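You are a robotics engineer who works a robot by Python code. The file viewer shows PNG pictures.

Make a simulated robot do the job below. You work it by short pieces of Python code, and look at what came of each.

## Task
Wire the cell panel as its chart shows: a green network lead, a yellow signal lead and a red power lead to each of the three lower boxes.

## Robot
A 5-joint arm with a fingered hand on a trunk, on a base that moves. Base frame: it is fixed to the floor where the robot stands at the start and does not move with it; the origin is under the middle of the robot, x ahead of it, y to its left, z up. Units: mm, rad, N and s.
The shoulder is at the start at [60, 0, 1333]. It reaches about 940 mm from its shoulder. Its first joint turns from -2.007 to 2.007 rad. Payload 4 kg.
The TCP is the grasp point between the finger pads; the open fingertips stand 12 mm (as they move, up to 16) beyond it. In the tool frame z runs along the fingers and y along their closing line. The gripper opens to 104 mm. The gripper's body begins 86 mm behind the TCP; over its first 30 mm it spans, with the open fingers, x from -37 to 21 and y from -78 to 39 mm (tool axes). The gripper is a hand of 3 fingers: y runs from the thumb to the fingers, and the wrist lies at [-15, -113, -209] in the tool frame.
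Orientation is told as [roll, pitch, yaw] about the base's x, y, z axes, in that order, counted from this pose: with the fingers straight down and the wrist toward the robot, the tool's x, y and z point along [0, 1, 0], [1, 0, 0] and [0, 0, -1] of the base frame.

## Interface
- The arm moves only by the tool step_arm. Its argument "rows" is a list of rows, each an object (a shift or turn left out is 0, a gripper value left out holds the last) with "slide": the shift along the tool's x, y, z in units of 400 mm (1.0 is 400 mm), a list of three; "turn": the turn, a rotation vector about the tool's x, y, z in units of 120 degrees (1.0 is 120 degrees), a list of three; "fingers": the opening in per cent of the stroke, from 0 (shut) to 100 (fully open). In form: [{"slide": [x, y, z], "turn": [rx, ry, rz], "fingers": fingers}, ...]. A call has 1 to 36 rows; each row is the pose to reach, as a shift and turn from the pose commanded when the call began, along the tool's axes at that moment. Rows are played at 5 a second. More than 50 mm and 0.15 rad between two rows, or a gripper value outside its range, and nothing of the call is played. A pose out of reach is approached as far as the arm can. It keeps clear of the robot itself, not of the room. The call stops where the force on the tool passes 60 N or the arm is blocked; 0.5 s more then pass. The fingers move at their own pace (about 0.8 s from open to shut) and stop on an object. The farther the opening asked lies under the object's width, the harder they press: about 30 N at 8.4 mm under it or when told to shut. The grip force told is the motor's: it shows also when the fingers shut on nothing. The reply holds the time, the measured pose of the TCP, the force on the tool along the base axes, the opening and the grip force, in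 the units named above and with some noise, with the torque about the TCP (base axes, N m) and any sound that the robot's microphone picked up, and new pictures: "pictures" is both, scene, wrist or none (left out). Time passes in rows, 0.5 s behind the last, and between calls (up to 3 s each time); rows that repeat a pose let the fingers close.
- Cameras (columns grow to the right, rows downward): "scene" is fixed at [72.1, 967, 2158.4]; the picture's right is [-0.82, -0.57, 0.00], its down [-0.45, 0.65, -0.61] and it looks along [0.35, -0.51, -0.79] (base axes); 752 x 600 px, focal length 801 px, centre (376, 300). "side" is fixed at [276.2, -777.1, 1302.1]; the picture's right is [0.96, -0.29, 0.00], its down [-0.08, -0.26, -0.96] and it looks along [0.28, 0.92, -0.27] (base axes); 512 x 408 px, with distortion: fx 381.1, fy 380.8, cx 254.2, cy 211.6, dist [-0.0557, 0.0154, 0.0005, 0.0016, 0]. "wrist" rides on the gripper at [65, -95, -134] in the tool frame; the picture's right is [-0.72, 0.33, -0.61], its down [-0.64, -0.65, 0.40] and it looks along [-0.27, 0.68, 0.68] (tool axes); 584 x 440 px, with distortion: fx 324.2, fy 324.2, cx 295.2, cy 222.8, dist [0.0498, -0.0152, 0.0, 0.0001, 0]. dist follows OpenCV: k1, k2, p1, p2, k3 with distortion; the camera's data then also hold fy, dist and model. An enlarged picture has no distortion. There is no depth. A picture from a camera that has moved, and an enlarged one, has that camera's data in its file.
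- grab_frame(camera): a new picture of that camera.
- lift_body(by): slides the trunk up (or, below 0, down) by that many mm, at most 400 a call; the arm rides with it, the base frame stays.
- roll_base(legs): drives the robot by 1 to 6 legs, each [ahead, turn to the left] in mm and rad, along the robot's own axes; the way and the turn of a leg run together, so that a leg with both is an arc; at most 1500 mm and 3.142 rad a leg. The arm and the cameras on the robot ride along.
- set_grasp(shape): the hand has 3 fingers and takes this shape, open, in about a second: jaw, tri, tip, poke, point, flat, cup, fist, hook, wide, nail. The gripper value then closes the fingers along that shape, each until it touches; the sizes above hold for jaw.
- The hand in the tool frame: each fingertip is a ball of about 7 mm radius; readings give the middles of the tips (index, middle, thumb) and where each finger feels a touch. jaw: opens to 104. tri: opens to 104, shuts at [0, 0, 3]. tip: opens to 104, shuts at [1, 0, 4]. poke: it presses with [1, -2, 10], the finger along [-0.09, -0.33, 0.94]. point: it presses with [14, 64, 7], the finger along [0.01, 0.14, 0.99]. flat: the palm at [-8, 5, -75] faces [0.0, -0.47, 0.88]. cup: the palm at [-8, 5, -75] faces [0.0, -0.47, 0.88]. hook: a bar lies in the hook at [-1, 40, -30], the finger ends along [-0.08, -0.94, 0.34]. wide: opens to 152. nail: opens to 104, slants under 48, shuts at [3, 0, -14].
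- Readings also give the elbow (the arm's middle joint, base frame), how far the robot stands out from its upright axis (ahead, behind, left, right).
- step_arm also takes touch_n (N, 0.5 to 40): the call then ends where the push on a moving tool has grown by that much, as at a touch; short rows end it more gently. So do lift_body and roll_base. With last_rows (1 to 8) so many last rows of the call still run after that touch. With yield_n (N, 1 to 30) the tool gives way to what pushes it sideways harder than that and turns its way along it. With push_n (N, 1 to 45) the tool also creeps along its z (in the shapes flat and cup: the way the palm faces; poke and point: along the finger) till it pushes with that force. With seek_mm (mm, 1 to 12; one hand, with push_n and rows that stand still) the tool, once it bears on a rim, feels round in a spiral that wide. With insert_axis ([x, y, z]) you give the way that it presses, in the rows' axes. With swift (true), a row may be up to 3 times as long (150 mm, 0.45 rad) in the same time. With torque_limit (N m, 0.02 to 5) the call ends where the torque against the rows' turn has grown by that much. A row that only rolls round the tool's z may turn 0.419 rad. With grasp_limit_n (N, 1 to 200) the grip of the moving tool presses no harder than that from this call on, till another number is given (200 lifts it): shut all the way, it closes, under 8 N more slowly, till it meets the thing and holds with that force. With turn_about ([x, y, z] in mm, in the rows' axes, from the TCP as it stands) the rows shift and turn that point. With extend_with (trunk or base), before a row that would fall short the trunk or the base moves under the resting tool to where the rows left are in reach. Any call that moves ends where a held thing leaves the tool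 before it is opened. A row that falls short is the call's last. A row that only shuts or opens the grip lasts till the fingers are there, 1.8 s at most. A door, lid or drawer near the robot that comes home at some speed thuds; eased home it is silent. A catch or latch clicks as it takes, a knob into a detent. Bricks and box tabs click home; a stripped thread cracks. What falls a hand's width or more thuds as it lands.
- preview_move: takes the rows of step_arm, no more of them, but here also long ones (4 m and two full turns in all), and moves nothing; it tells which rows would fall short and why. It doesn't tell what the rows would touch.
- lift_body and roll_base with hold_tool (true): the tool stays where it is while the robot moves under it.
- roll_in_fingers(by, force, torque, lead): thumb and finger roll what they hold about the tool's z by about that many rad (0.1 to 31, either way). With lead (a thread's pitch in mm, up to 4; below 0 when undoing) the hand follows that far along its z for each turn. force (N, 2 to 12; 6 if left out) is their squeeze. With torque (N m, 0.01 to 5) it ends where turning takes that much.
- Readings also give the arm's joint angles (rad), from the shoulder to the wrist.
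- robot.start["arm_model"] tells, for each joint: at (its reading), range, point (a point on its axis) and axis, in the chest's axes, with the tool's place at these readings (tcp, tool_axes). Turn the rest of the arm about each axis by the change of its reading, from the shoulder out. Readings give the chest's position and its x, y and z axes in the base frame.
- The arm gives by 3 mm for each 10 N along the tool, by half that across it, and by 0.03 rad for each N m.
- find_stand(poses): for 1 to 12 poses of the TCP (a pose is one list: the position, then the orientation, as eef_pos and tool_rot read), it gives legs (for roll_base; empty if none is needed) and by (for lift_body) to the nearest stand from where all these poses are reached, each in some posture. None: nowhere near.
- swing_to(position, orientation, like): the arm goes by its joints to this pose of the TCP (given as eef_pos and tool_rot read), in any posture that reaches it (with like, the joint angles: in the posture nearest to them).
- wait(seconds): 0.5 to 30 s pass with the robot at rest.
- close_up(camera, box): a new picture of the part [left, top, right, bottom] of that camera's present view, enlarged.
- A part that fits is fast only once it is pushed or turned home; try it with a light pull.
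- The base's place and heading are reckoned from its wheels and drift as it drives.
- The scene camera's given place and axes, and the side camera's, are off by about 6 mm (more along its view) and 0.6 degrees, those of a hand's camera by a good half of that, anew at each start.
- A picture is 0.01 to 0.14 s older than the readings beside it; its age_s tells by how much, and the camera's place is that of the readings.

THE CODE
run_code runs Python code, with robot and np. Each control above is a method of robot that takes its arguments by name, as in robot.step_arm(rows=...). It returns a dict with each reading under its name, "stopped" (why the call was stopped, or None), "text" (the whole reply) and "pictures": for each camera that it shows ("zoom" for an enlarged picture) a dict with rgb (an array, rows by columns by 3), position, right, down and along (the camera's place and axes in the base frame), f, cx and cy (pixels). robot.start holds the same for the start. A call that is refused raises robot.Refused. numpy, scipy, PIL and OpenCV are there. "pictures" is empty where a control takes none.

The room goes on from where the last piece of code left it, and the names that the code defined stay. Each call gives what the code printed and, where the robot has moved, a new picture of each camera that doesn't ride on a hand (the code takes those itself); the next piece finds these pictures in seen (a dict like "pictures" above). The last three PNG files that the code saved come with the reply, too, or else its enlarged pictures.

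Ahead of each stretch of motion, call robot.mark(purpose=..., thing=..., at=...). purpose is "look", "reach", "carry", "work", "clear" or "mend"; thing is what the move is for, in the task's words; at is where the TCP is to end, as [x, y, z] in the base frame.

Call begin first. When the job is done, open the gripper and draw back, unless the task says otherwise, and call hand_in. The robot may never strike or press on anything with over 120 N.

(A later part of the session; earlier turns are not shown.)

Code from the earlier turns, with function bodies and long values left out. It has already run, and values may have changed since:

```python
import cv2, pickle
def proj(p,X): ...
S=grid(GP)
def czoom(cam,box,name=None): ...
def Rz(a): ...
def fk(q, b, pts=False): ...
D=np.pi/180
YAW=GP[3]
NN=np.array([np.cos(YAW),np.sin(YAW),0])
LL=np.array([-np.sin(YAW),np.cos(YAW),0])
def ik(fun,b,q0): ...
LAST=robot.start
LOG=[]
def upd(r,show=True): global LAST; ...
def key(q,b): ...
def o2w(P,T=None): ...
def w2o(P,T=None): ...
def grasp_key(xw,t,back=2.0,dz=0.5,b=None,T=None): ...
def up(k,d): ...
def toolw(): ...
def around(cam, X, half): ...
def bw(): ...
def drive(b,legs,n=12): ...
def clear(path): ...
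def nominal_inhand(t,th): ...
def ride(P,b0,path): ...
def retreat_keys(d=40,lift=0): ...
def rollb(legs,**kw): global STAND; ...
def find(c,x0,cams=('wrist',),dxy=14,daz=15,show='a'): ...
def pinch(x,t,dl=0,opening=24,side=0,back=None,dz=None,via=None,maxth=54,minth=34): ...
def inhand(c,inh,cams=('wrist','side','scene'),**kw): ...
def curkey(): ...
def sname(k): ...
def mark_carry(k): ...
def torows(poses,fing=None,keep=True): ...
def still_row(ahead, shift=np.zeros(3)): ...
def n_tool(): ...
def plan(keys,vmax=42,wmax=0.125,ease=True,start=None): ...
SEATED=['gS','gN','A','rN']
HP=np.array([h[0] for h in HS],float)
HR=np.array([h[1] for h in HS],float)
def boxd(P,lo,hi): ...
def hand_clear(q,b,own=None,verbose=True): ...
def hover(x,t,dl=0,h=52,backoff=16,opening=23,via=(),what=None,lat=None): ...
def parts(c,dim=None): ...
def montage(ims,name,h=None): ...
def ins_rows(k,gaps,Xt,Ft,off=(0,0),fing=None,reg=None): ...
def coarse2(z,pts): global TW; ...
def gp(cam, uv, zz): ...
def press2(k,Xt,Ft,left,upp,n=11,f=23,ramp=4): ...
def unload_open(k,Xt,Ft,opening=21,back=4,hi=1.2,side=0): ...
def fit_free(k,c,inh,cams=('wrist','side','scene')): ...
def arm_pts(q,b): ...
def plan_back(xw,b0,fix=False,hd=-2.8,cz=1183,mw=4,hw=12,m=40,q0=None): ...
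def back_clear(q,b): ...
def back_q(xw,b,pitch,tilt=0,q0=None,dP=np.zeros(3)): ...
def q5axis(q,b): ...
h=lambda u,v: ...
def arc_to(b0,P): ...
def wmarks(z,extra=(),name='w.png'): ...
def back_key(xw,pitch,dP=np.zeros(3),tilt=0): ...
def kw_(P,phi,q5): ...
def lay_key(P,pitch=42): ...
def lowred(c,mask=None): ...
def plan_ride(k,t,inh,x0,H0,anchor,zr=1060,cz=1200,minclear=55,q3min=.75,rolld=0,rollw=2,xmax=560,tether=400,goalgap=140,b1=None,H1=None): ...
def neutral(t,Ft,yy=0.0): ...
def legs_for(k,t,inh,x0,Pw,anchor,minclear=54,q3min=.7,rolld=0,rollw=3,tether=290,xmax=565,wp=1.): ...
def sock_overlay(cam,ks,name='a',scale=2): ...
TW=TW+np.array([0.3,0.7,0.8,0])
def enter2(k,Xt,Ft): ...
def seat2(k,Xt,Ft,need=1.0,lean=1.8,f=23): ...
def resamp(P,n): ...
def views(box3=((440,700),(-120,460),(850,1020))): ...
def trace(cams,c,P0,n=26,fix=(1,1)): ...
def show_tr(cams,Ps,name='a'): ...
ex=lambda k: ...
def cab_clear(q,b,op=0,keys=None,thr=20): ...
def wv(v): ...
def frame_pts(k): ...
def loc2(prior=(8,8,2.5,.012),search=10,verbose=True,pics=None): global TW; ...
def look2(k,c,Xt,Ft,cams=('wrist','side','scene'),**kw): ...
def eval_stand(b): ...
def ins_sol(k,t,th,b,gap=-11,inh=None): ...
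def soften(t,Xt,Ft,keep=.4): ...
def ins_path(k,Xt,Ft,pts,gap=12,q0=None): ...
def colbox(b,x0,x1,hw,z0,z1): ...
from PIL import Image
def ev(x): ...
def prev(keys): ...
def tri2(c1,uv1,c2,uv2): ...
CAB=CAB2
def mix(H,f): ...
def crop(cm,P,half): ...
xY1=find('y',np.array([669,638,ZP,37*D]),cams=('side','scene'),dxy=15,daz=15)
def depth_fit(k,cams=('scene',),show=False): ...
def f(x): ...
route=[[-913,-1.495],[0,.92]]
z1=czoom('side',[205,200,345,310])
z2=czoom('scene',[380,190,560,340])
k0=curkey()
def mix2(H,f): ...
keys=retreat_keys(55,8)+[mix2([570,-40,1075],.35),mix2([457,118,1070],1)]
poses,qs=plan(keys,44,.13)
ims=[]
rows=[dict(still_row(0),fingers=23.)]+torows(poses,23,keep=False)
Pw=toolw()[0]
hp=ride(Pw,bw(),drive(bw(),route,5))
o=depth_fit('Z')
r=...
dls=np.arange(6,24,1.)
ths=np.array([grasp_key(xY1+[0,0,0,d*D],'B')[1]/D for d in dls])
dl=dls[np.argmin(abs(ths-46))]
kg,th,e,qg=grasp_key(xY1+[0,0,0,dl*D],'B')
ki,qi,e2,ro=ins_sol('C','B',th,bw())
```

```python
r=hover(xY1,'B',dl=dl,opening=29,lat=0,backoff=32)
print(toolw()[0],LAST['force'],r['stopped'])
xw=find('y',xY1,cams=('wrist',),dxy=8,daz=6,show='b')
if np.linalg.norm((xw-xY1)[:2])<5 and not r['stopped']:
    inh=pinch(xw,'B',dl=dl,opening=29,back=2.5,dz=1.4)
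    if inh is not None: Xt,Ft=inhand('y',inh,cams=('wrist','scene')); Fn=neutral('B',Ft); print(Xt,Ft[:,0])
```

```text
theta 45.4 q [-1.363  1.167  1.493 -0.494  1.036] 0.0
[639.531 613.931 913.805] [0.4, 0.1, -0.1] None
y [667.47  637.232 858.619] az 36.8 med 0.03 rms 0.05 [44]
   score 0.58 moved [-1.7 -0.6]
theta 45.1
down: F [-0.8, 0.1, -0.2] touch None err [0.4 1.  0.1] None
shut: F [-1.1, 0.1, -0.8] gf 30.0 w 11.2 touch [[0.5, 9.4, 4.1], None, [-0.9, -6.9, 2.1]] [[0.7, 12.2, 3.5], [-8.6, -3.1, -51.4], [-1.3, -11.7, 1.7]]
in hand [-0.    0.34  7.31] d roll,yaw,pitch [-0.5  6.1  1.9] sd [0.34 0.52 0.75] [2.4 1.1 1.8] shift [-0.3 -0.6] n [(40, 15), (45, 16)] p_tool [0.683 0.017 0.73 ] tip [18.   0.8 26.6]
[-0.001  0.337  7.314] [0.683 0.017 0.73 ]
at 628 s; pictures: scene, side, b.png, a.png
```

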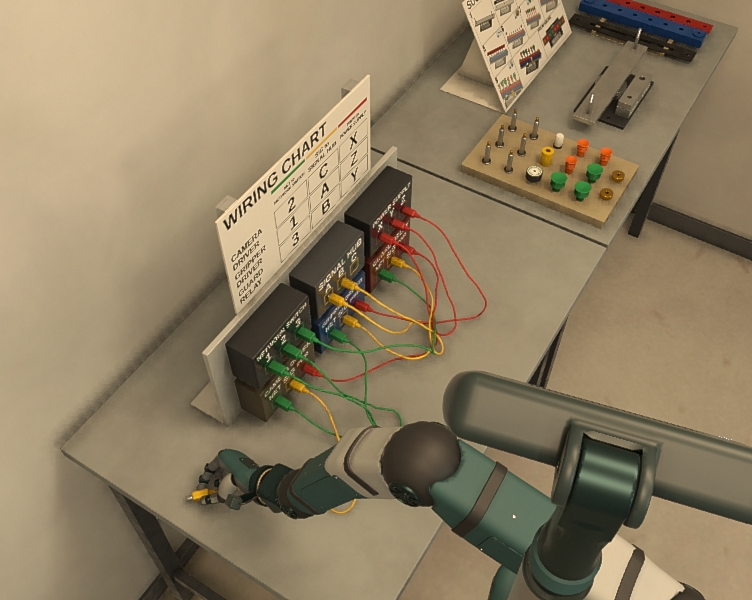

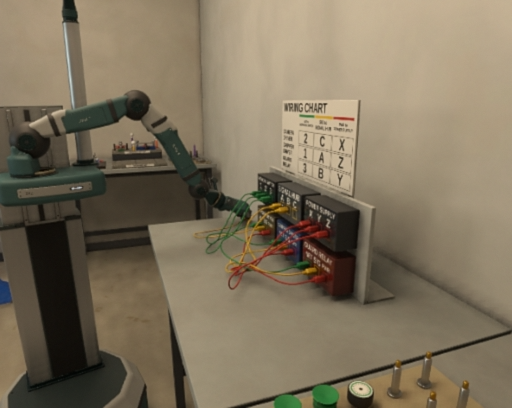

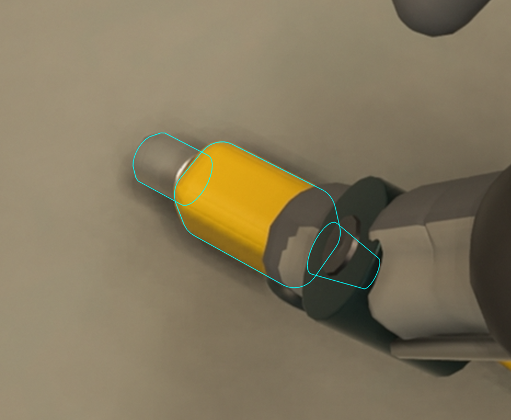

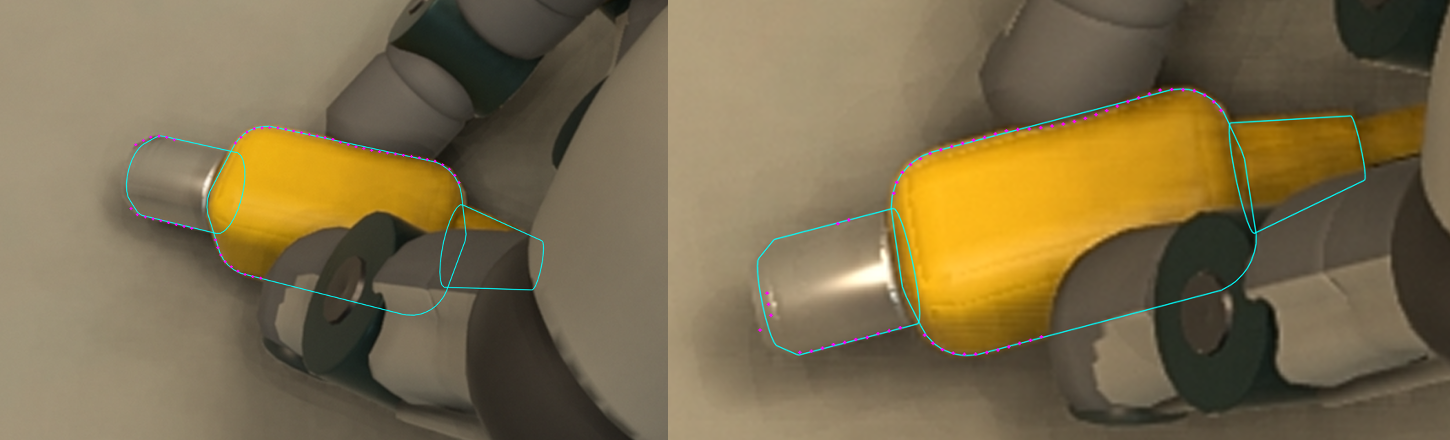

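```python
ki,qi,e2,ro=ins_sol('C','B',None,bw(),inh=(Xt,Fn)); print(qi,ro/D)
ks=ins_path('C',Xt,Fn,[(72,22,42),(38,2,10)],gap=12,q0=qi)
k0=curkey()
def mix(H,f): return kw_(H,k0[3]+(ks[0][3]-k0[3])*f,k0[4]+(ks[0][4]-k0[4])*f)
keys=[up(k0,[-3,-2,22]),mix([605,575,985],.2),mix([555,420,1065],.55)]+ks
poses,qs=plan(keys,42,.125); print(len(poses))
CAB['Y2']=np.array([S['A']-45*NN,[585,246,995],[550,230,950],[540,190,890],[560,130,860]])
bad=[]
for q,p in zip(qs,poses):
    cc=cab_clear(q,bw(),0); hc=hand_clear(q,bw()); print(o2w(p[0]).round(),q.round(2),cc,hc); bad+=[v_[0]<8 for v_ in list(cc.values())+list(hc.values())]
p=robot.preview_move(rows=torows(poses)); print(p['text'].split('\n')[0])
if not any(bad) and 'every row' in p['text']:
    mark_carry('C'); r=upd(robot.step_arm(rows=torows(poses),grasp_limit_n=13))
    v=look2('C','y',Xt,Ft)
```

```text
[-0.744  1.046  1.094  0.241  1.409] 20.322398574061506
q [-0.728  0.98   1.225  0.165  1.386] roll 19.2 e 0.0
18
[663. 633. 879.] [-1.36  1.12  1.53 -0.48  1.03] {} {'table': (19, 0)}
[653. 626. 909.] [-1.35  1.03  1.62 -0.47  1.04] {} {}
[634. 610. 942.] [-1.33  0.91  1.74 -0.46  1.06] {} {}
[614. 589. 970.] [-1.3   0.8   1.84 -0.45  1.08] {} {}
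[599. 562. 997.] [-1.26  0.71  1.92 -0.41  1.11] {} {}
[ 585.  531. 1021.] [-1.21  0.63  1.97 -0.37  1.13] {} {}
[ 574.  498. 1042.] [-1.15  0.56  2.01 -0.32  1.16] {} {}
[ 563.  462. 1058.] [-1.09  0.51  2.03 -0.28  1.18] {} {}
[ 555.  423. 1065.] [-1.03  0.49  2.02 -0.24  1.21] {} {}
[ 551.  382. 1065.] [-0.96  0.5   2.   -0.21  1.23] {} {}
[ 550.  341. 1064.] [-0.9   0.52  1.95 -0.17  1.26] {} {}
[ 550.  300. 1063.] [-0.84  0.55  1.89 -0.13  1.28] {} {}
[ 553.  259. 1062.] [-0.79  0.6   1.81 -0.08  1.31] {} {}
[ 559.  219. 1059.] [-0.74  0.65  1.71 -0.02  1.33] {} {}
[ 572.  181. 1055.] [-0.71  0.73  1.57  0.05  1.35] {} {}
[ 598.  163. 1030.] [-0.71  0.86  1.42  0.08  1.36] {} {}
[ 623.  159. 1016.] [-0.72  0.94  1.29  0.13  1.37] {} {'B': (20, 0)}
[ 634.  160. 1012.] [-0.73  0.98  1.23  0.16  1.39] {} {'B': (16, 0)}
every row is in reach
t 631.7 stop None P [638.7, 235.2, 1013.1] rot [0.807, 0.336, -1.41] F [-0.2, 0.1, -0.8] M [-0.02, 0.01, 0.03] w 11.4 gf 13.6
    ['touch: [[0.8, 8.4, 4.4], -, [-0.4, -7.6, 1.9]]', "joints allow a turn about the tool's z of: [0.0, 0.0]", 'stops so far: 3']
loc2 shift [-0.695 -0.227  1.379 -0.   ] {'X': 6.3, 'Y': 4.6, 'Z': 3.2, 'rN': 1.4, 'rS': 1.3, 'A': 8.4, 'B': 16.6, 'C': 17.6, 'gN': 1.4, 'gS': 6.6, 'gP': 2.7}
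in hand [ 1.44 -0.47  7.26] d roll,yaw,pitch [-0.4 -3.8 -3.2] sd [0.25 0.37 0.53] [2.8 0.6 0.8] shift [ 0.3  0.1  0.5 -0.1] n [(38, 15), (6, 26), (19, 22)] p_tool [0.721 0.082 0.688] tip [20.5  1.7 25.4]
tip vs C: depth -11.8 left -3.1 up 3.2 | yaw -6.5 pitch up 0.9 roll 18.5
skew 5.5
at 632 s; pictures: scene, side, a.png
```

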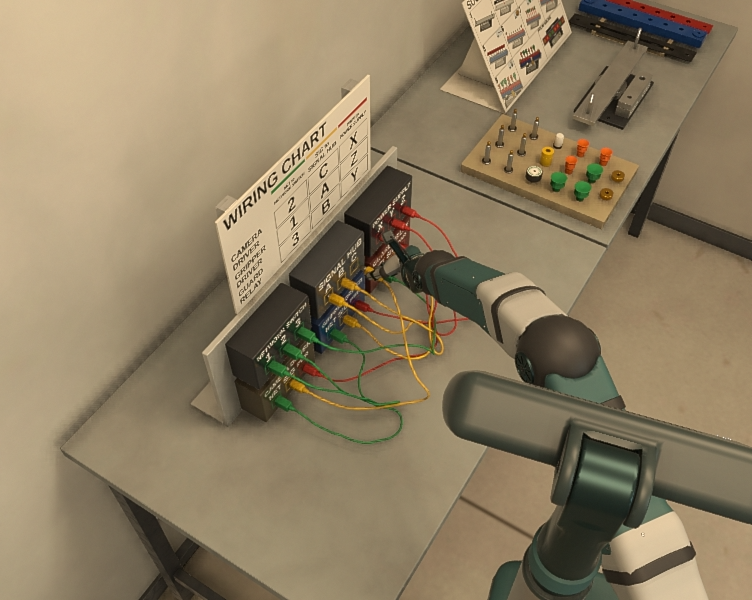

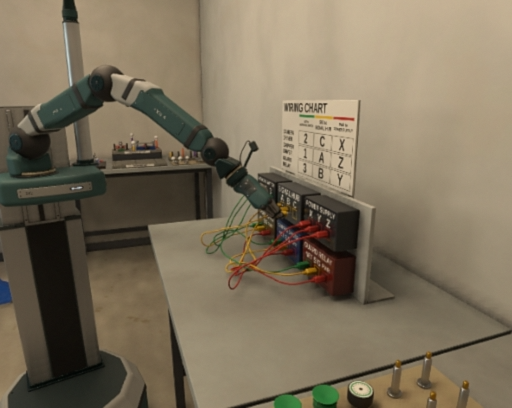

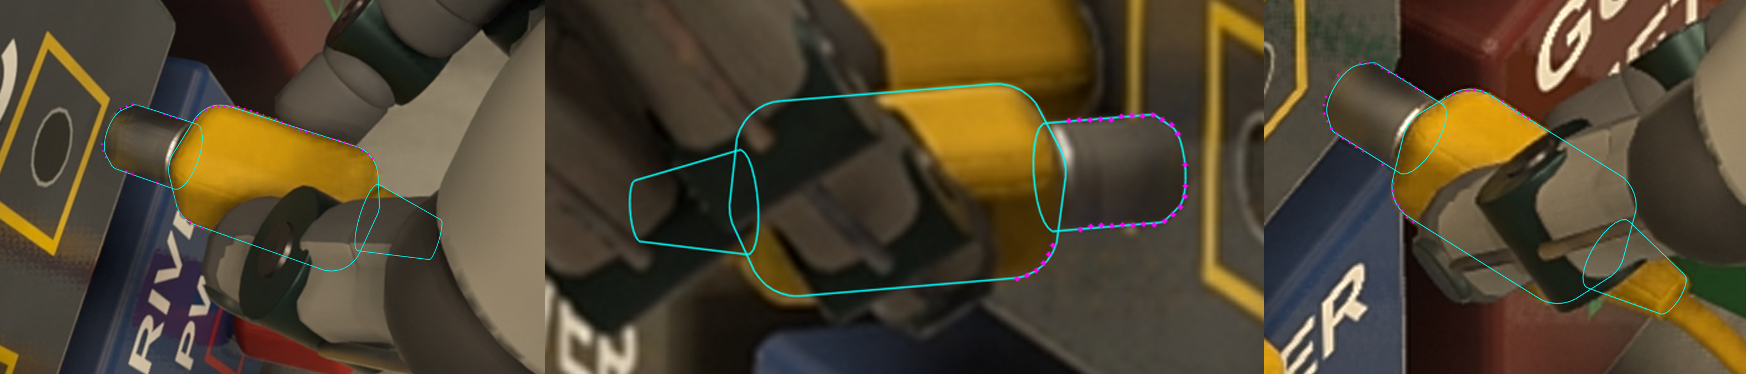

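```python
Xt,Ft=v
rows=ins_rows('C',[8.5,5.5,3.5,2.5],Xt,Ft); print([np.round(np.array(r_['turn'])*120,1) for r_ in rows]); p=robot.preview_move(rows=rows); print(p['text'].split('\n')[0])
assert 'every row' in p['text']
f=seat2('C',Xt,Ft,lean=1.8)
print(f, SEATED)
montage([around(cm,S['C']-15*NN,50)['rgb'] for cm in ('wrist','side','scene')],'a',h=440)
```

```text
[array([-0. , -2. , -2.9]), array([ 0.1, -3.1, -4.8]), array([ 0.1, -3.1, -4.7]), array([ 0.2, -3. , -4.7])]
every row is in reach
tip vs C: depth -11.8 left -3.1 up 3.2 | yaw -6.5 pitch up 0.9 roll 18.5
tip vs C: depth -4.2 left 0.1 up 2.0 | yaw -2.3 pitch up -0.2 roll 14.7
enter: stop True F [-1.5, -0.1, -0.1] gf 13.0 []
tip vs C: depth 3.6 left -0.2 up -0.1 | yaw -2.2 pitch up -0.1 roll 14.8
lateral 1.5 0.6
press: stop None gf 30.1 w 10.7 ['heard: snap']
wrench at socket: F [-21.    1.4   1.1] M [ 0.056 -0.013 -0.142]
tip vs C: depth 14.3 left 0.0 up 1.5 | yaw -1.8 pitch up -0.4 roll 15.2
tug: pull 4.2 F [4.4, -0.6, -0.3] stop None ['mean force: [3.53, -1.48, 0.13]']
tip vs C: depth 11.3 left 0.9 up 0.6 | yaw -1.9 pitch up -0.1 roll 14.9
4.219654259895288 ['gS', 'gN', 'A', 'rN', 'cP', 'X', 'cN', 'cS', '2', '1', 'gP', 'rS', 'B', 'rP', 'Y', '3', 'Z', 'C']
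at 638 s; pictures: scene, side, a.png
```

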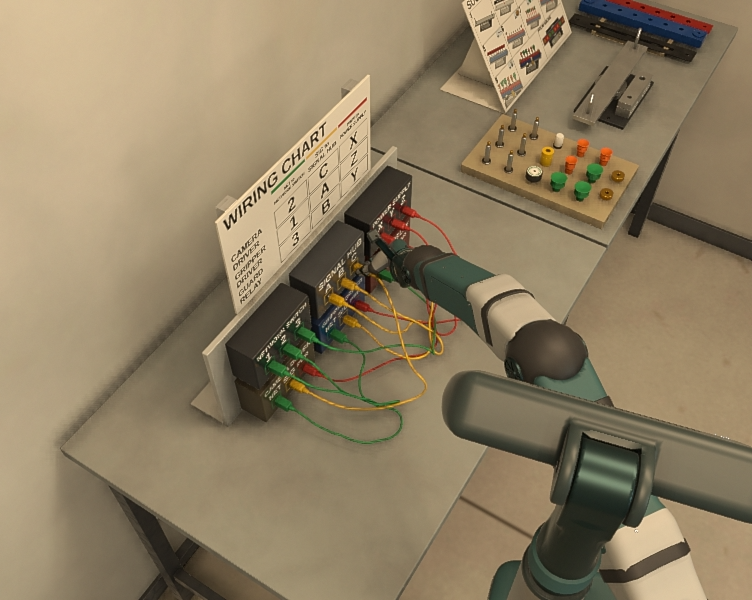

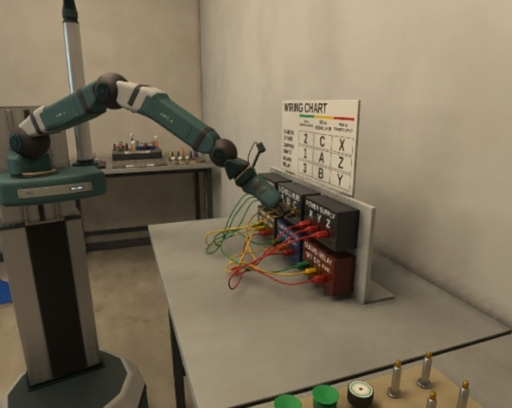

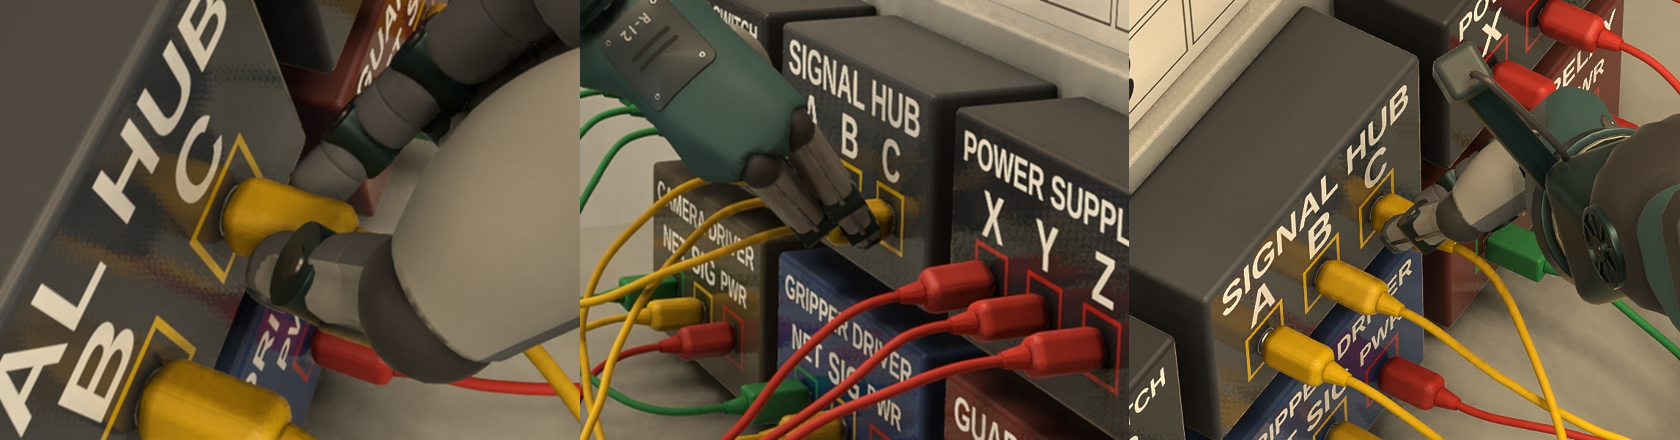

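```python
for k in ['1','2','3','cN','gN','rN','A','B','cS','gS','rS','X','Y','Z','cP','gP','rP']:
    out=[]
    for cams in (('scene',),('side',)):
        o=depth_fit(k,cams)
        out.append(None if o is None else (int(o[0]),o[1],float(o[2][0].round(2)),o[2][1:3].round(1).tolist()))
    print(k,out)
im=np.vstack([np.hstack([crop(cm,S[k]-8*NN,20) for k in('A','rN','gN','3','X')]) for cm in('scene','side')]); Image.fromarray(im).save('b.png')
for i,l in enumerate(LOG):
    if 'heard' in l['text']: print(l['clock'],[t for t in l['text'].split('\n') if t.startswith('heard')],np.round(l['force'],1),'next F',np.round(LOG[min(i+1,len(LOG)-1)]['force'],1))
```

```text
1 [(60, 62, -0.76, [-0.6, 0.0]), None]
2 [(58, 63, -0.57, [0.1, -0.0]), None]
3 [(59, 63, -0.37, [0.4, -0.0]), None]
cN [(61, 63, -0.84, [0.1, -0.0]), (12, 18, -0.36, [0.0, 0.6])]
gN [(61, 63, -0.29, [0.4, -0.0]), (30, 33, 0.43, [0.0, 0.7])]
rN [(44, 45, 0.03, [-0.4, 0.1]), (47, 51, 0.42, [0.1, 0.2])]
A [(62, 62, 0.47, [-0.1, 0.1]), None]
B [(59, 62, -1.1, [-0.1, 0.1]), None]
cS [(60, 62, -0.87, [-0.6, 0.0]), (39, 50, -0.15, [0.0, 1.7])]
gS [(63, 63, -0.57, [0.5, -0.0]), (32, 42, 0.53, [0.0, 0.8])]
rS [None, (52, 57, -0.08, [-0.0, 1.1])]
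X [(24, 30, 1.17, [-0.1, 0.0]), (46, 55, 0.01, [-0.0, -0.6])]
Y [(53, 56, -0.64, [-0.8, 0.0]), (34, 40, -0.43, [-0.0, -0.1])]
Z [(61, 62, -1.08, [0.4, -0.1]), (40, 52, -0.12, [0.0, 0.4])]
cP [(63, 68, -0.87, [-0.2, 0.0]), (44, 70, 0.29, [0.0, 1.1])]
gP [(71, 71, -0.86, [-0.8, 0.0]), (69, 70, -0.05, [0.0, 1.0])]
rP [(13, 13, -1.08, [-0.1, 0.1]), (54, 59, -0.59, [0.0, 0.5])]
25.3 ['heard: snap'] [-16.5   0.8   2.2] next F [3.7 1.8 0.6]
58.6 ['heard: snap'] [-14.8  -2.2   0.4] next F [ 5.9 -0.3 -1.3]
76.8 ['heard: snap'] [-22.5  -3.2   2.2] next F [ 6.2 -1.3  1.1]
137.5 ['heard: snap'] [-24.9  -1.3   2.6] next F [7.3 0.5 0.7]
164.7 ['heard: snap'] [-20.5  -2.9   1.6] next F [ 1.2  0.1 -3. ]
186.3 ['heard: snap'] [-20.6  -4.5   0.7] next F [ 4.4 -1.3 -3.5]
221.6 ['heard: snap'] [-21.   -4.2   0.1] next F [ 3.1 -0.3 -0.8]
256.9 ['heard: snap'] [-20.8  -2.3   1.9] next F [ 5.7 -0.5  0.9]
391.5 ['heard: snap'] [-22.   -3.1   0.3] next F [ 4.1  1.5 -1.2]
420.0 ['heard: snap'] [-23.3  -3.3   1.3] next F [4.2 1.2 1.2]
444.7 ['heard: snap'] [-21.4  -3.3   2.2] next F [ 6.5  0.4 -0.1]
476.1 ['heard: snap'] [-21.4 -10.4   2. ] next F [ 6.3  0.8 -2.8]
494.0 ['heard: snap'] [-20.6  -7.5  -1.2] next F [ 4.1  0.4 -2.3]
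535.1 ['heard: snap'] [-22.3  -3.9   0.2] next F [ 5.8  2.1 -1. ]
565.0 ['heard: snap'] [-12.   -1.2   0. ] next F [ 2.8  0.8 -1.5]
590.1 ['heard: snap'] [-22.5  -5.5  -1.5] next F [4.1 0.2 0. ]
609.9 ['heard: snap'] [-19.6  -9.3   0.6] next F [ 2.5 -2.2 -1.8]
637.0 ['heard: snap'] [-20.9  -2.4   1.1] next F [ 4.4 -0.6 -0.3]
at 638 s; pictures: b.png
```

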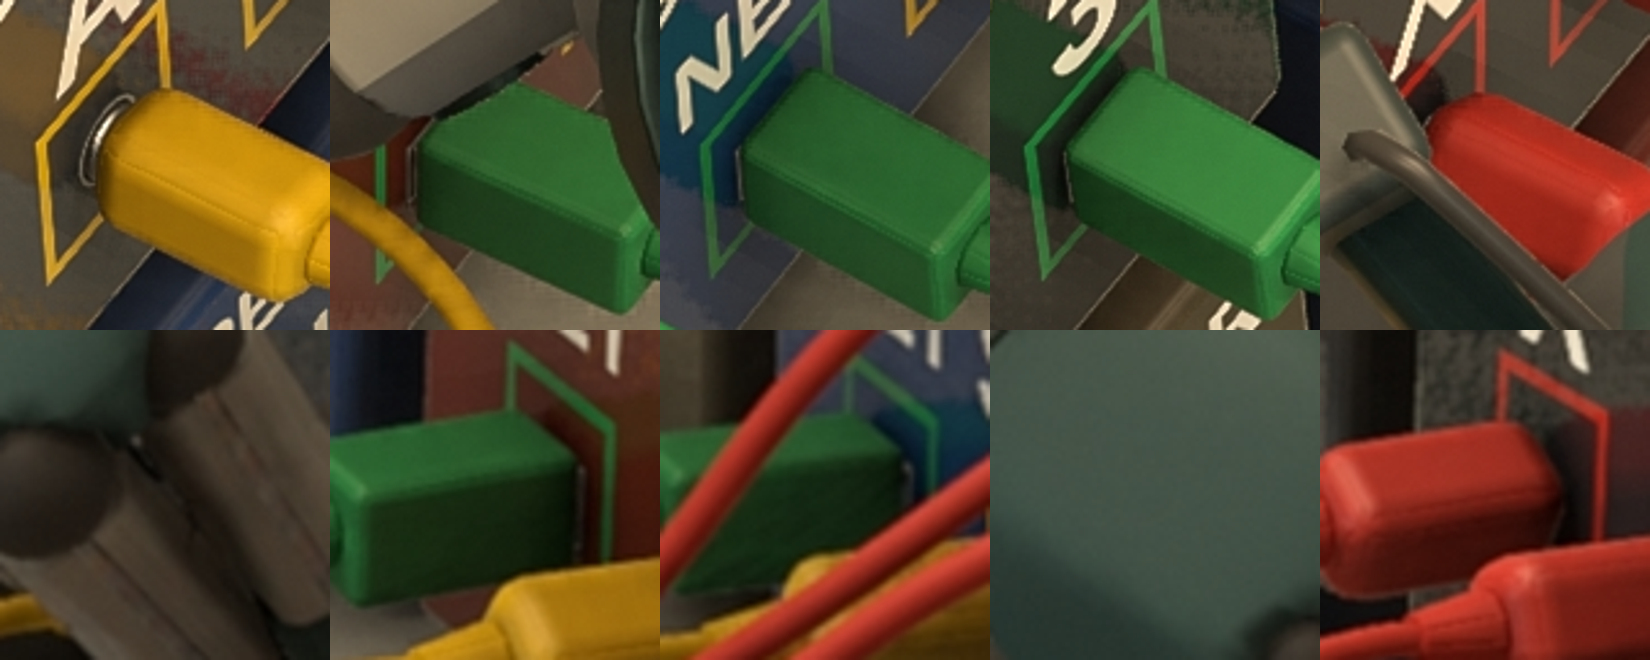

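```python
b=bw()
print(HP.round(0),HR)
for thd in (25,35,45,55,62):
  for back in (0,6,16):
    X0,F0=nominal_inhand('B',thd*D); X1=X0+F0[:,0]*back
    ki,qi,e2,ro=ins_sol('A','B',None,b,gap=-11,inh=(X1,F0))
    print(thd,back,'roll',round(ro/D,1),qi.round(2),round(e2,2),hand_clear(qi,b,'A'))
```

```text
[[   0.  -13.    2.]
 [   1.  -21.  -14.]
 [   1.  -30.  -42.]
 [   0.  -42.  -62.]
 [   0.  -55.  -85.]
 [   0.   13.    3.]
 [   2.   24.   -9.]
 [   5.   32.  -33.]
 [   8.   35.  -56.]
 [  10.   35.  -79.]
 [ -13.   35.  -31.]
 [ -11.   19.  -32.]
 [ -10.    4.  -35.]
 [ -14.   36.  -55.]
 [ -16.   36.  -79.]
 [  -5.   10. -100.]
 [  -8.  -25. -115.]
 [ -12.  -55. -138.]
 [ -15.  -75. -160.]
 [ -15. -113. -209.]
 [  72. -107. -144.]
 [  45.  -95. -155.]
 [  25.  -88. -160.]] [ 9. 11. 13. 17. 24.  8.  9. 10. 10. 11. 11.  9. 10. 10. 11. 28. 32. 36. 38. 42. 23. 11. 12.]
25 0 roll 29.2 [-0.84  1.11  0.82  0.84  1.33] 0.0 {'boxes': (10, 0), 'B': (-7, 10), 'C': (24, 8)}
25 6 roll 29.1 [-0.83  1.08  0.87  0.81  1.32] 0.0 {'boxes': (16, 0), 'B': (-7, 10), 'C': (25, 7)}
25 16 roll 28.9 [-0.83  1.04  0.94  0.77  1.32] 0.0 {'B': (-7, 10)}
35 0 roll 27.3 [-0.84  0.99  1.1   0.52  1.42] 0.0 {'boxes': (10, 0), 'B': (-10, 10)}
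35 6 roll 27.1 [-0.83  0.97  1.13  0.5   1.42] 0.0 {'boxes': (16, 0), 'B': (-10, 10)}
35 16 roll 26.9 [-0.83  0.94  1.19  0.47  1.41] 0.0 {'B': (-9, 10)}
45 0 roll 26.2 [-0.84  0.93  1.28  0.24  1.52] 0.0 {'boxes': (9, 0), 'B': (-8, 10)}
45 6 roll 26.0 [-0.84  0.92  1.32  0.23  1.51] 0.0 {'boxes': (15, 0), 'B': (-8, 10)}
45 16 roll 25.7 [-0.83  0.89  1.37  0.2   1.51] 0.0 {'B': (-6, 10)}
55 0 roll 26.4 [-0.84  0.92  1.41 -0.    1.63] 0.0 {'boxes': (9, 0), 'B': (-6, 10)}
55 6 roll 26.2 [-0.84  0.9   1.44 -0.02  1.62] 0.0 {'boxes': (15, 0), 'B': (-6, 10)}
55 16 roll 25.7 [-0.83  0.88  1.49 -0.05  1.61] 0.0 {'B': (-3, 10)}
62 0 roll 27.6 [-0.84  0.92  1.47 -0.16  1.72] 0.0 {'boxes': (9, 0), 'B': (-6, 7)}
62 6 roll 27.3 [-0.84  0.91  1.5  -0.17  1.71] 0.0 {'boxes': (15, 0), 'B': (-6, 7)}
62 16 roll 26.7 [-0.83  0.89  1.55 -0.2   1.7 ] 0.0 {'B': (-6, 7)}
at 638 s; pictures: none, as the robot has not moved
```

```python
b=bw(); TIPM=np.array([0,0,3.])
def solA(thd,mis,dist=41,q0=None,dzz=0):
    Pt=S['A']-dist*NN+[0,0,dzz]
    q,e=ik(lambda p,r:np.r_[p+r@TIPM-Pt,200*(r[:,1]@NN-np.sin(mis*D)),200*(r[:,2]@NN-np.sin(thd*D))],b,np.array([-.83,.88,1.49,-.05,1.5]) if q0 is None else q0)
    r=fk(q,b)[1]; return q,e,np.arcsin(-r[2,1])/D
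CAB['Y3']=np.array([S['B']-45*NN,[590,201,1000],[545,190,955],[500,170,890]]); CAB['Y1']=np.array([S['C']-45*NN,[590,165,1000],[540,190,965],[470,260,910],[450,330,880]])
for thd in (40,50,58):
    for mis in (0,6,12,18):
        q,e,ro=solA(thd,mis); q2,_,_=solA(thd,mis,dist=35)
        print(thd,mis,'roll',round(ro,1),q.round(2),round(e,2),hand_clear(q2,b,'A'),cab_clear(q,b,3,keys=['Y3','Y1','G3','Y2']))
print(parts('y')[0][:,0].min(),parts('y')[0][:,1].max(),parts('y')[0][:,2].max(),parts('y')[1].min(0),parts('y')[1].max(0))
```

```text
40 0 roll 24.8 [-0.82  0.9   1.33  0.28  1.43] 0.0 {'B': (-9, 10)} {'Y3': (-9, 10, [604, 202, 1005]), 'Y2': (5, 0, [629, 246, 1007])}
40 6 roll 18.2 [-0.82  0.88  1.4   0.14  1.3 ] 0.0 {'B': (-9, 10)} {'Y3': (-8, 10, [608, 203, 1006]), 'Y2': (5, 0, [629, 246, 1007])}
40 12 roll 10.3 [-0.82  0.87  1.46 -0.02  1.17] 0.0 {'boxes': (24, 5), 'B': (-5, 10)} {'Y3': (-4, 10, [612, 203, 1007]), 'Y2': (4, 0, [626, 246, 1007])}
40 18 roll 1.0 [-0.82  0.87  1.52 -0.18  1.01] 0.0 {'boxes': (23, 5), 'B': (1, 10)} {'Y3': (2, 10, [616, 203, 1007]), 'Y2': (4, 0, [626, 246, 1007])}
50 0 roll 23.8 [-0.83  0.87  1.47  0.02  1.53] 0.0 {'B': (-6, 10)} {'Y3': (-7, 10, [602, 202, 1005]), 'Y2': (5, 0, [629, 246, 1007])}
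50 6 roll 15.2 [-0.82  0.87  1.53 -0.14  1.38] 0.0 {'B': (-10, 10)} {'Y3': (-10, 10, [606, 202, 1006]), 'Y2': (5, 0, [629, 246, 1007])}
50 12 roll 4.5 [-0.82  0.88  1.58 -0.33  1.21] 0.0 {'boxes': (24, 5), 'B': (-7, 10)} {'Y3': (-5, 10, [610, 203, 1007]), 'Y2': (4, 0, [626, 246, 1007])}
50 18 roll -9.5 [-0.82  0.91  1.62 -0.54  0.98] 0.0 {'boxes': (23, 5), 'B': (3, 10)} {'Y3': (4, 10, [614, 203, 1007]), 'Y2': (4, 0, [626, 246, 1007])}
58 0 roll 23.9 [-0.83  0.87  1.55 -0.17  1.61] 0.0 {'B': (-5, 7)} {'Y3': (-4, 10, [598, 202, 1003]), 'Y2': (5, 0, [629, 246, 1007])}
58 6 roll 13.2 [-0.82  0.89  1.6  -0.36  1.44] 0.0 {'B': (-9, 10)} {'Y3': (-10, 10, [604, 202, 1005]), 'Y2': (5, 0, [629, 246, 1007])}
58 12 roll -1.3 [-0.82  0.92  1.63 -0.59  1.22] 0.0 {'boxes': (24, 5), 'B': (-8, 10)} {'Y3': (-6, 10, [608, 203, 1006]), 'Y2': (4, 0, [626, 246, 1007])}
58 18 roll -27.7 [-0.83  1.    1.65 -0.93  0.8 ] 0.0 {'boxes': (23, 5), 'B': (10, 10)} {'Y3': (12, 10, [614, 203, 1007]), 'G3': (18, 4, [550, 298, 987]), 'Y2': (4, 0, [626, 246, 1007])}
-14.595118242169814 7.676214130905668 7.688750000000001 [-24.6  -4.8  -4.8] [-14.6   4.8   4.8]
at 638 s; pictures: none, as the robot has not moved
```

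```python
def clr_open(q,op):
    Pt,Rt=fk(q,b); P=HP.copy(); P[[0,1],1]-=op; P[[5,6],1]+=op; P[[7,10,11,12],1]+=op*.6; P=Pt+P@Rt.T
    L=(P-S['B'])@Rz(YAW); d=np.minimum(boxd(L,np.array([-31,-9,-9]),np.array([0,9,9])),boxd(L,np.array([-65,-4,-7]),np.array([-31,4,4])))-HR
    return round(float(d.min()),1),int(d.argmin())
for thd in (25,32,40,46):
    for mis in (16,20,24,28):
        q,e,ro=solA(thd,mis,dist=20,dzz=1.5)
        print(thd,mis,'roll',round(ro,1),q.round(2),round(e,2),hand_clear(q,b,'A'),clr_open(q,5),cab_clear(q,b,3,keys=['Y1','G3']))
```

```text
25 16 roll 14.7 [-0.84  0.98  1.12  0.43  1.02] 0.0 {'boxes': (8, 6), 'B': (-3, 10), 'C': (22, 10)} (-5.9, 6) {}
25 20 roll 10.5 [-0.84  0.96  1.17  0.34  0.94] 0.0 {'boxes': (6, 6), 'B': (-1, 10), 'C': (22, 10)} (-5.2, 6) {}
25 24 roll 5.9 [-0.84  0.95  1.22  0.24  0.86] 0.0 {'boxes': (5, 6), 'B': (2, 10), 'C': (24, 10)} (-4.1, 6) {}
25 28 roll 1.1 [-0.84  0.94  1.27  0.15  0.76] 0.0 {'boxes': (3, 6), 'B': (3, 6)} (-1.9, 6) {}
32 16 roll 10.5 [-0.84  0.94  1.27  0.2   1.06] 0.0 {'boxes': (8, 5), 'B': (-1, 10), 'C': (23, 10)} (-5.8, 6) {}
32 20 roll 5.4 [-0.84  0.93  1.32  0.1   0.97] 0.0 {'boxes': (7, 5), 'B': (0, 10), 'C': (24, 10)} (-4.9, 6) {}
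32 24 roll -0.2 [-0.84  0.92  1.36  0.    0.87] 0.0 {'boxes': (6, 6), 'B': (3, 6)} (-2.6, 6) {}
32 28 roll -6.2 [-0.84  0.91  1.4  -0.1   0.75] 0.0 {'boxes': (5, 6), 'B': (6, 6)} (0.9, 6) {}
40 16 roll 5.3 [-0.84  0.91  1.4  -0.06  1.09] 0.0 {'boxes': (8, 5), 'B': (0, 10)} (-5.5, 6) {}
40 20 roll -1.3 [-0.84  0.91  1.44 -0.17  0.97] 0.0 {'boxes': (7, 5), 'B': (2, 10)} (-3.2, 6) {}
40 24 roll -8.9 [-0.84  0.92  1.48 -0.29  0.84] 0.0 {'boxes': (6, 5), 'B': (5, 6)} (0.9, 6) {}
40 28 roll -17.5 [-0.84  0.92  1.51 -0.42  0.69] 0.0 {'boxes': (6, 5), 'B': (10, 6)} (6.2, 6) {}
46 16 roll 0.9 [-0.84  0.92  1.48 -0.26  1.1 ] 0.0 {'boxes': (8, 5), 'B': (0, 10)} (-4.9, 6) {}
46 20 roll -7.7 [-0.84  0.93  1.51 -0.39  0.96] 0.0 {'boxes': (7, 5), 'B': (4, 6)} (-0.8, 6) {}
46 24 roll -18.2 [-0.84  0.94  1.54 -0.54  0.78] 0.0 {'boxes': (6, 5), 'B': (9, 6)} (5.3, 6) {}
46 28 roll -31.8 [-0.85  0.97  1.56 -0.72  0.53] 0.0 {'boxes': (6, 5), 'B': (16, 6)} (13.7, 5) {}
at 638 s; pictures: none, as the robot has not moved
```

```python
qA,e,ro=solA(40,13,dist=38.5); kA=key(qA,b); RA=fk(qA,b)[1]
kA[:3]=w2o(S['A']-38.5*NN)-Rz(-TW[3])@RA@TIPM
vz=Rz(-TW[3])@RA[:,2]
kpreA=up(kA,-vz*22+[0,0,6])
rk=retreat_keys(50,6)
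kmid=(rk[1]+kpreA)/2; kmid[:3]+=wv(np.array([-12,8,16.]))
poses,qs=plan(rk+[kmid,kpreA],40,.13)
for q,p in zip(qs,poses): print(o2w(p[0]).round(),q.round(2),cab_clear(q,bw(),5,keys=['Y1','Y2','Y3','G3']),hand_clear(q,bw(),'C'))
print(robot.preview_move(rows=torows(poses))['text'].split('\n')[0])
```

```text
[ 648.  158. 1020.] [-0.73  1.01  1.15  0.2   1.29] {'Y1': (16, 0, [633, 160, 1007])} {'boxes': (19, 5), 'B': (17, 0)}
[ 633.  152. 1038.] [-0.72  0.95  1.21  0.2   1.29] {} {}
[ 615.  158. 1055.] [-0.71  0.86  1.32  0.17  1.28] {} {}
[ 609.  188. 1057.] [-0.74  0.8   1.43  0.1   1.24] {} {}
[ 612.  218. 1052.] [-0.78  0.78  1.49  0.04  1.19] {} {}
[ 617.  233. 1038.] [-0.8   0.8   1.51 -0.01  1.16] {'Y3': (18, 5, [622, 203, 1008])} {'A': (19, 0), 'B': (20, 5)}
[ 620.  239. 1031.] [-0.81  0.81  1.51 -0.02  1.15] {'Y2': (16, 0, [618, 247, 1007]), 'Y3': (16, 6, [622, 203, 1008])} {'A': (12, 0), 'B': (17, 6)}
every row is in reach
at 638 s; pictures: scene, side
```

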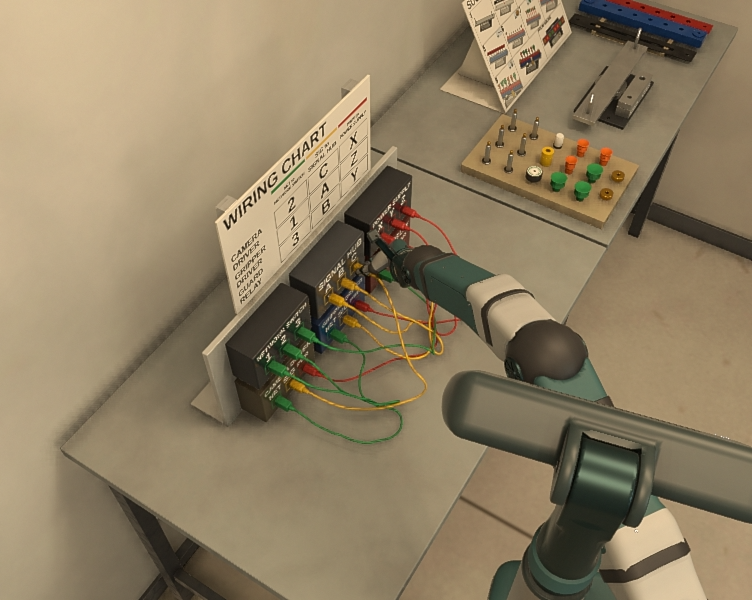

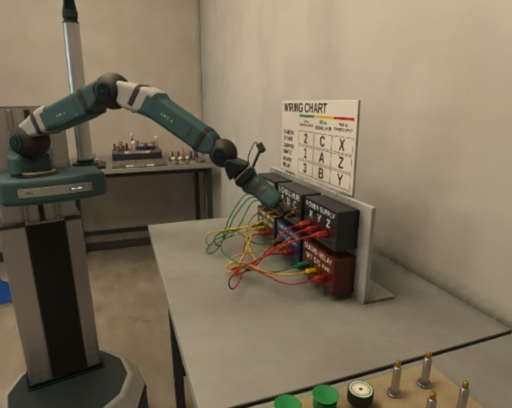

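```python
robot.mark(purpose='reach',thing="plug in the "+sname('A')+", to press it fully home",at=[float(v) for v in kA[:3]])
rows=[dict(still_row(0),fingers=23.)]+torows(poses[:3],23,keep=False)+torows(poses[3:],17,keep=False)
r=upd(robot.step_arm(rows=rows))
loc2(prior=(3,3,2,.004),search=4)
for k in ('C','A'):
    o=depth_fit(k,('wrist',)); print(k,None if o is None else o[:3])
o=depth_fit('C'); print('C',None if o is None else o[:3])
montage([around(cm,S['A']-25*NN,50)['rgb'] for cm in ('wrist','side','scene')],'a',h=440)
```

```text
t 641.0 stop None P [612.1, 312.3, 1031.2] rot [0.76, 0.156, -1.179] F [0.5, -0.2, -0.6] M [0.03, 0.0, 0.01] w 18.3 gf 0.1
    ["joints allow a turn about the tool's z of: [0.0, 0.0]", 'stops so far: 3']
loc2 shift [ 0.517 -0.478 -1.027  0.002] {'B': 4.0, 'C': 4.1, 'X': 3.9, 'Y': 2.7, 'Z': 1.8, '3': 5.5, 'A': 13.7, 'cP': 2.9, 'gN': 2.1, 'gS': 2.1}
C (np.int64(60), 60, array([ 1.061,  1.58 ,  1.733,  1.839, -0.007, -0.001]))
A (np.int64(57), 60, array([ 2.789,  1.019,  3.699,  0.217, -0.013,  0.064]))
C (np.int64(47), 51, array([-0.497,  0.171, -0.046, -1.314,  0.009, -0.008]))
at 641 s; pictures: scene, side, a.png
```

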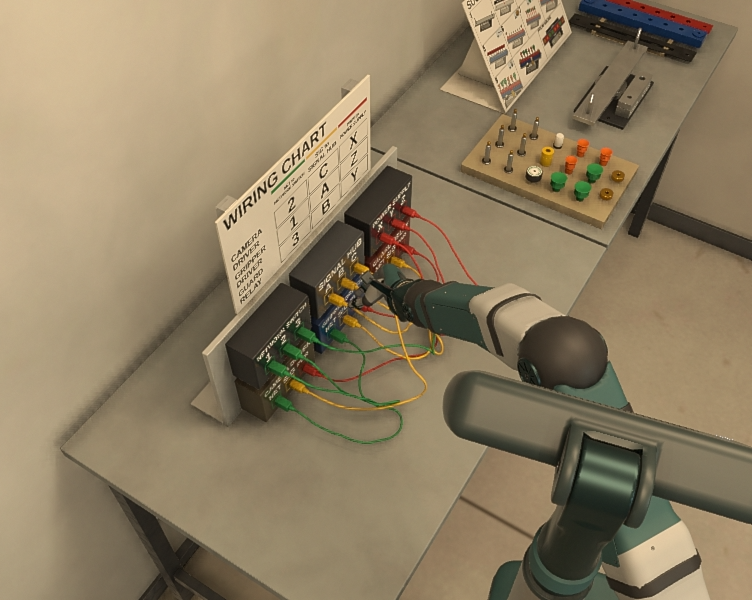

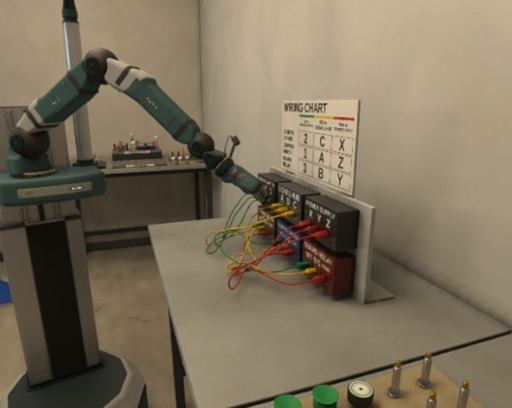

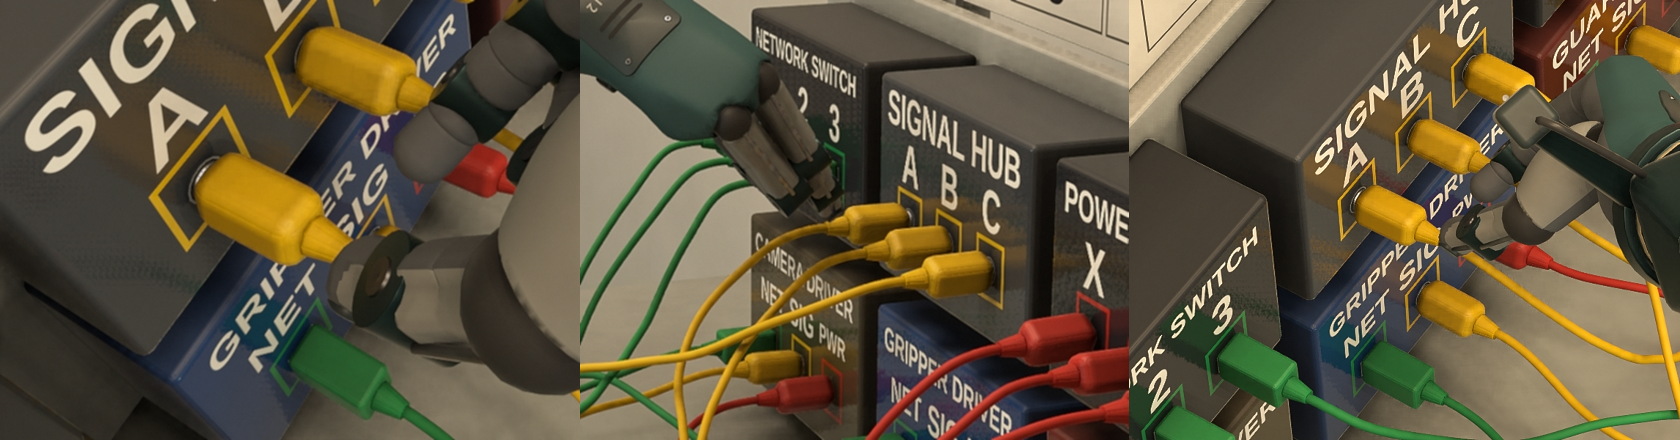

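```python
kA[:3]=w2o(S['A']-39*NN+[0,0,.5])-Rz(-TW[3])@RA@TIPM
poses,qs=plan([kA],14,.1)
r=upd(robot.step_arm(rows=torows(poses,17,keep=False)))
print(r.get('touch'))
if np.linalg.norm(r['force'])<5:
    robot.mark(purpose='work',thing="press the plug in the "+sname('A')+" fully home",at=[float(v) for v in w2o(S['A']-36*NN)])
    r=upd(robot.step_arm(rows=[{'fingers':0.}],grasp_limit_n=16)); print(r['fingertips'])
    P1=toolw()[0]
montage([around(cm,S['A']-25*NN,40)['rgb'] for cm in ('wrist','side','scene')],'a',h=440)
```

```text
t 642.1 stop None P [624.9, 320.9, 1011.1] rot [0.76, 0.156, -1.163] F [0.0, 0.4, 0.0] M [0.03, 0.04, 0.02] w 18.4 gf 0.1
    ["joints allow a turn about the tool's z of: [0.0, 0.0]", 'stops so far: 3']
None
t 644.1 stop None P [625.3, 320.0, 1010.5] rot [0.76, 0.156, -1.163] F [-0.6, -2.5, 0.1] M [-0.02, -0.01, -0.05] w 5.7 gf 11.3
    ['mean force: [-0.8, -1.01, -0.06]', 'touch: [[3.0, 3.5, 7.0], -, [-0.3, -5.2, 4.1]]', "joints allow a turn about the tool's z of: [0.0, 0.0]", 'stops so far: 3']
[[0.1, 7.1, 4.2], [-8.7, -2.8, -56.3], [-0.5, -11.2, 2.5]]
at 644 s; pictures: scene, side, a.png
```

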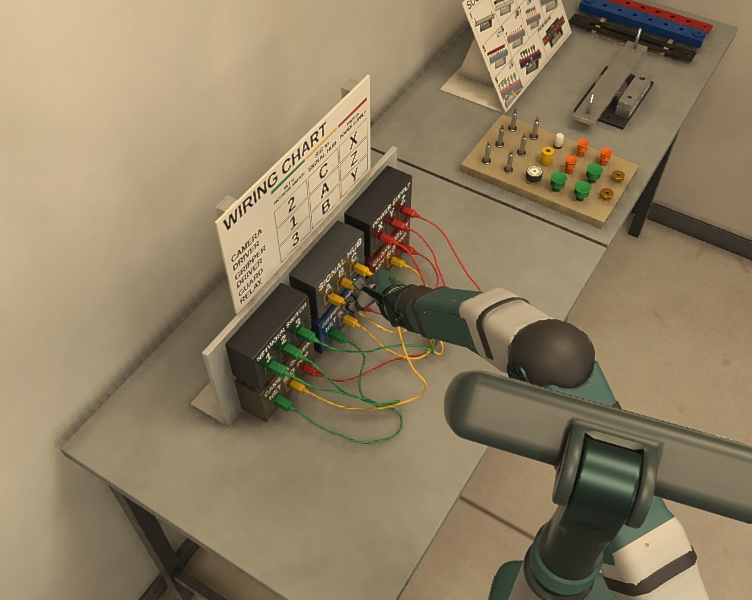

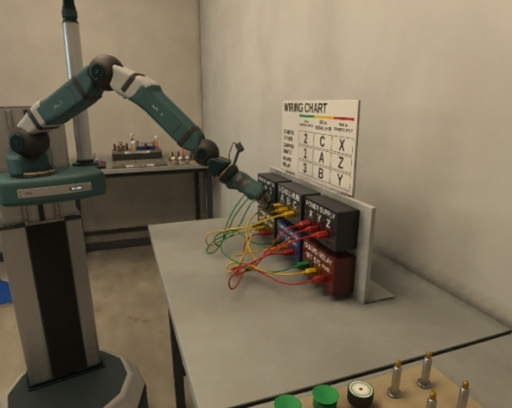

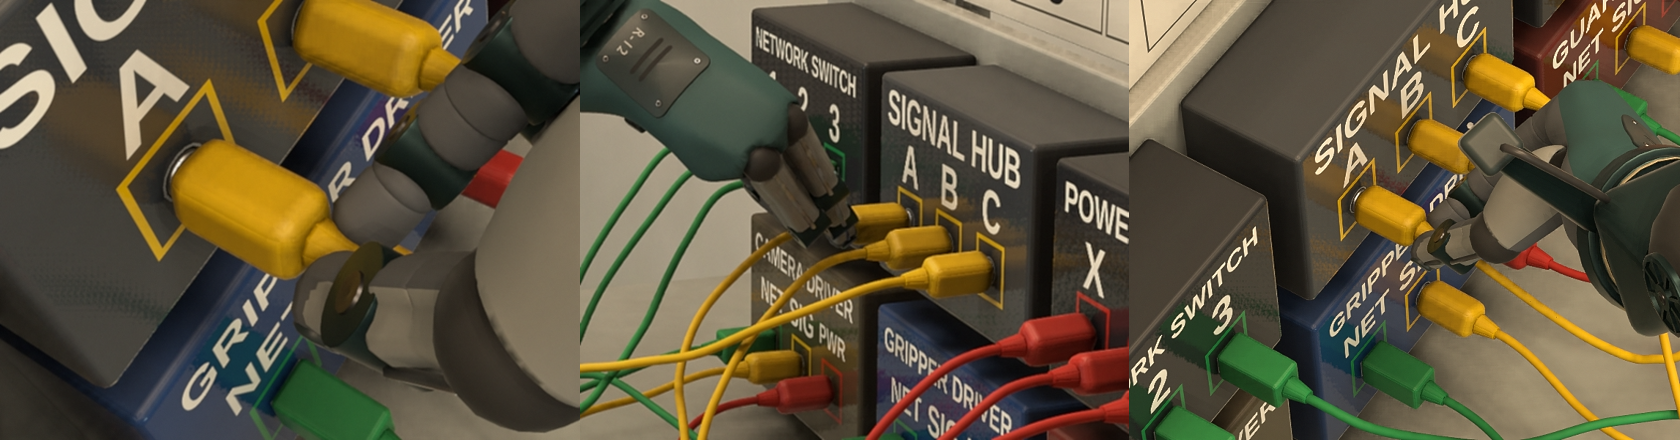

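```python
r=upd(robot.step_arm(rows=[still_row(0)]*7,push_n=18,insert_axis=n_tool(),grasp_limit_n=22))
print('moved',(toolw()[0]-P1)@NN,(toolw()[0]-P1)@LL,(toolw()[0]-P1)[2])
o=depth_fit('A'); print('A',None if o is None else o[:3])
montage([around(cm,S['A']-18*NN,40)['rgb'] for cm in ('wrist','side','scene')],'a',h=440)
```

```text
t 645.7 stop None P [627.1, 319.2, 1010.9] rot [0.749, 0.166, -1.163] F [-16.9, -5.9, 0.7] M [-0.04, 0.1, -0.17] w 3.3 gf 22.2
    ['mean force: [-11.46, -5.47, 0.15]', 'touch: [[3.6, 5.9, 8.2], -, [-0.5, -5.5, 3.6]]', "joints allow a turn about the tool's z of: [0.0, 0.0]", 'stops so far: 3']
moved 1.628264358681656 -1.1084922995885729 0.39999999999997726
A (np.int64(62), 63, array([-0.78 , -0.442,  0.061, -1.356,  0.025,  0.007]))
at 646 s; pictures: scene, side, a.png
```

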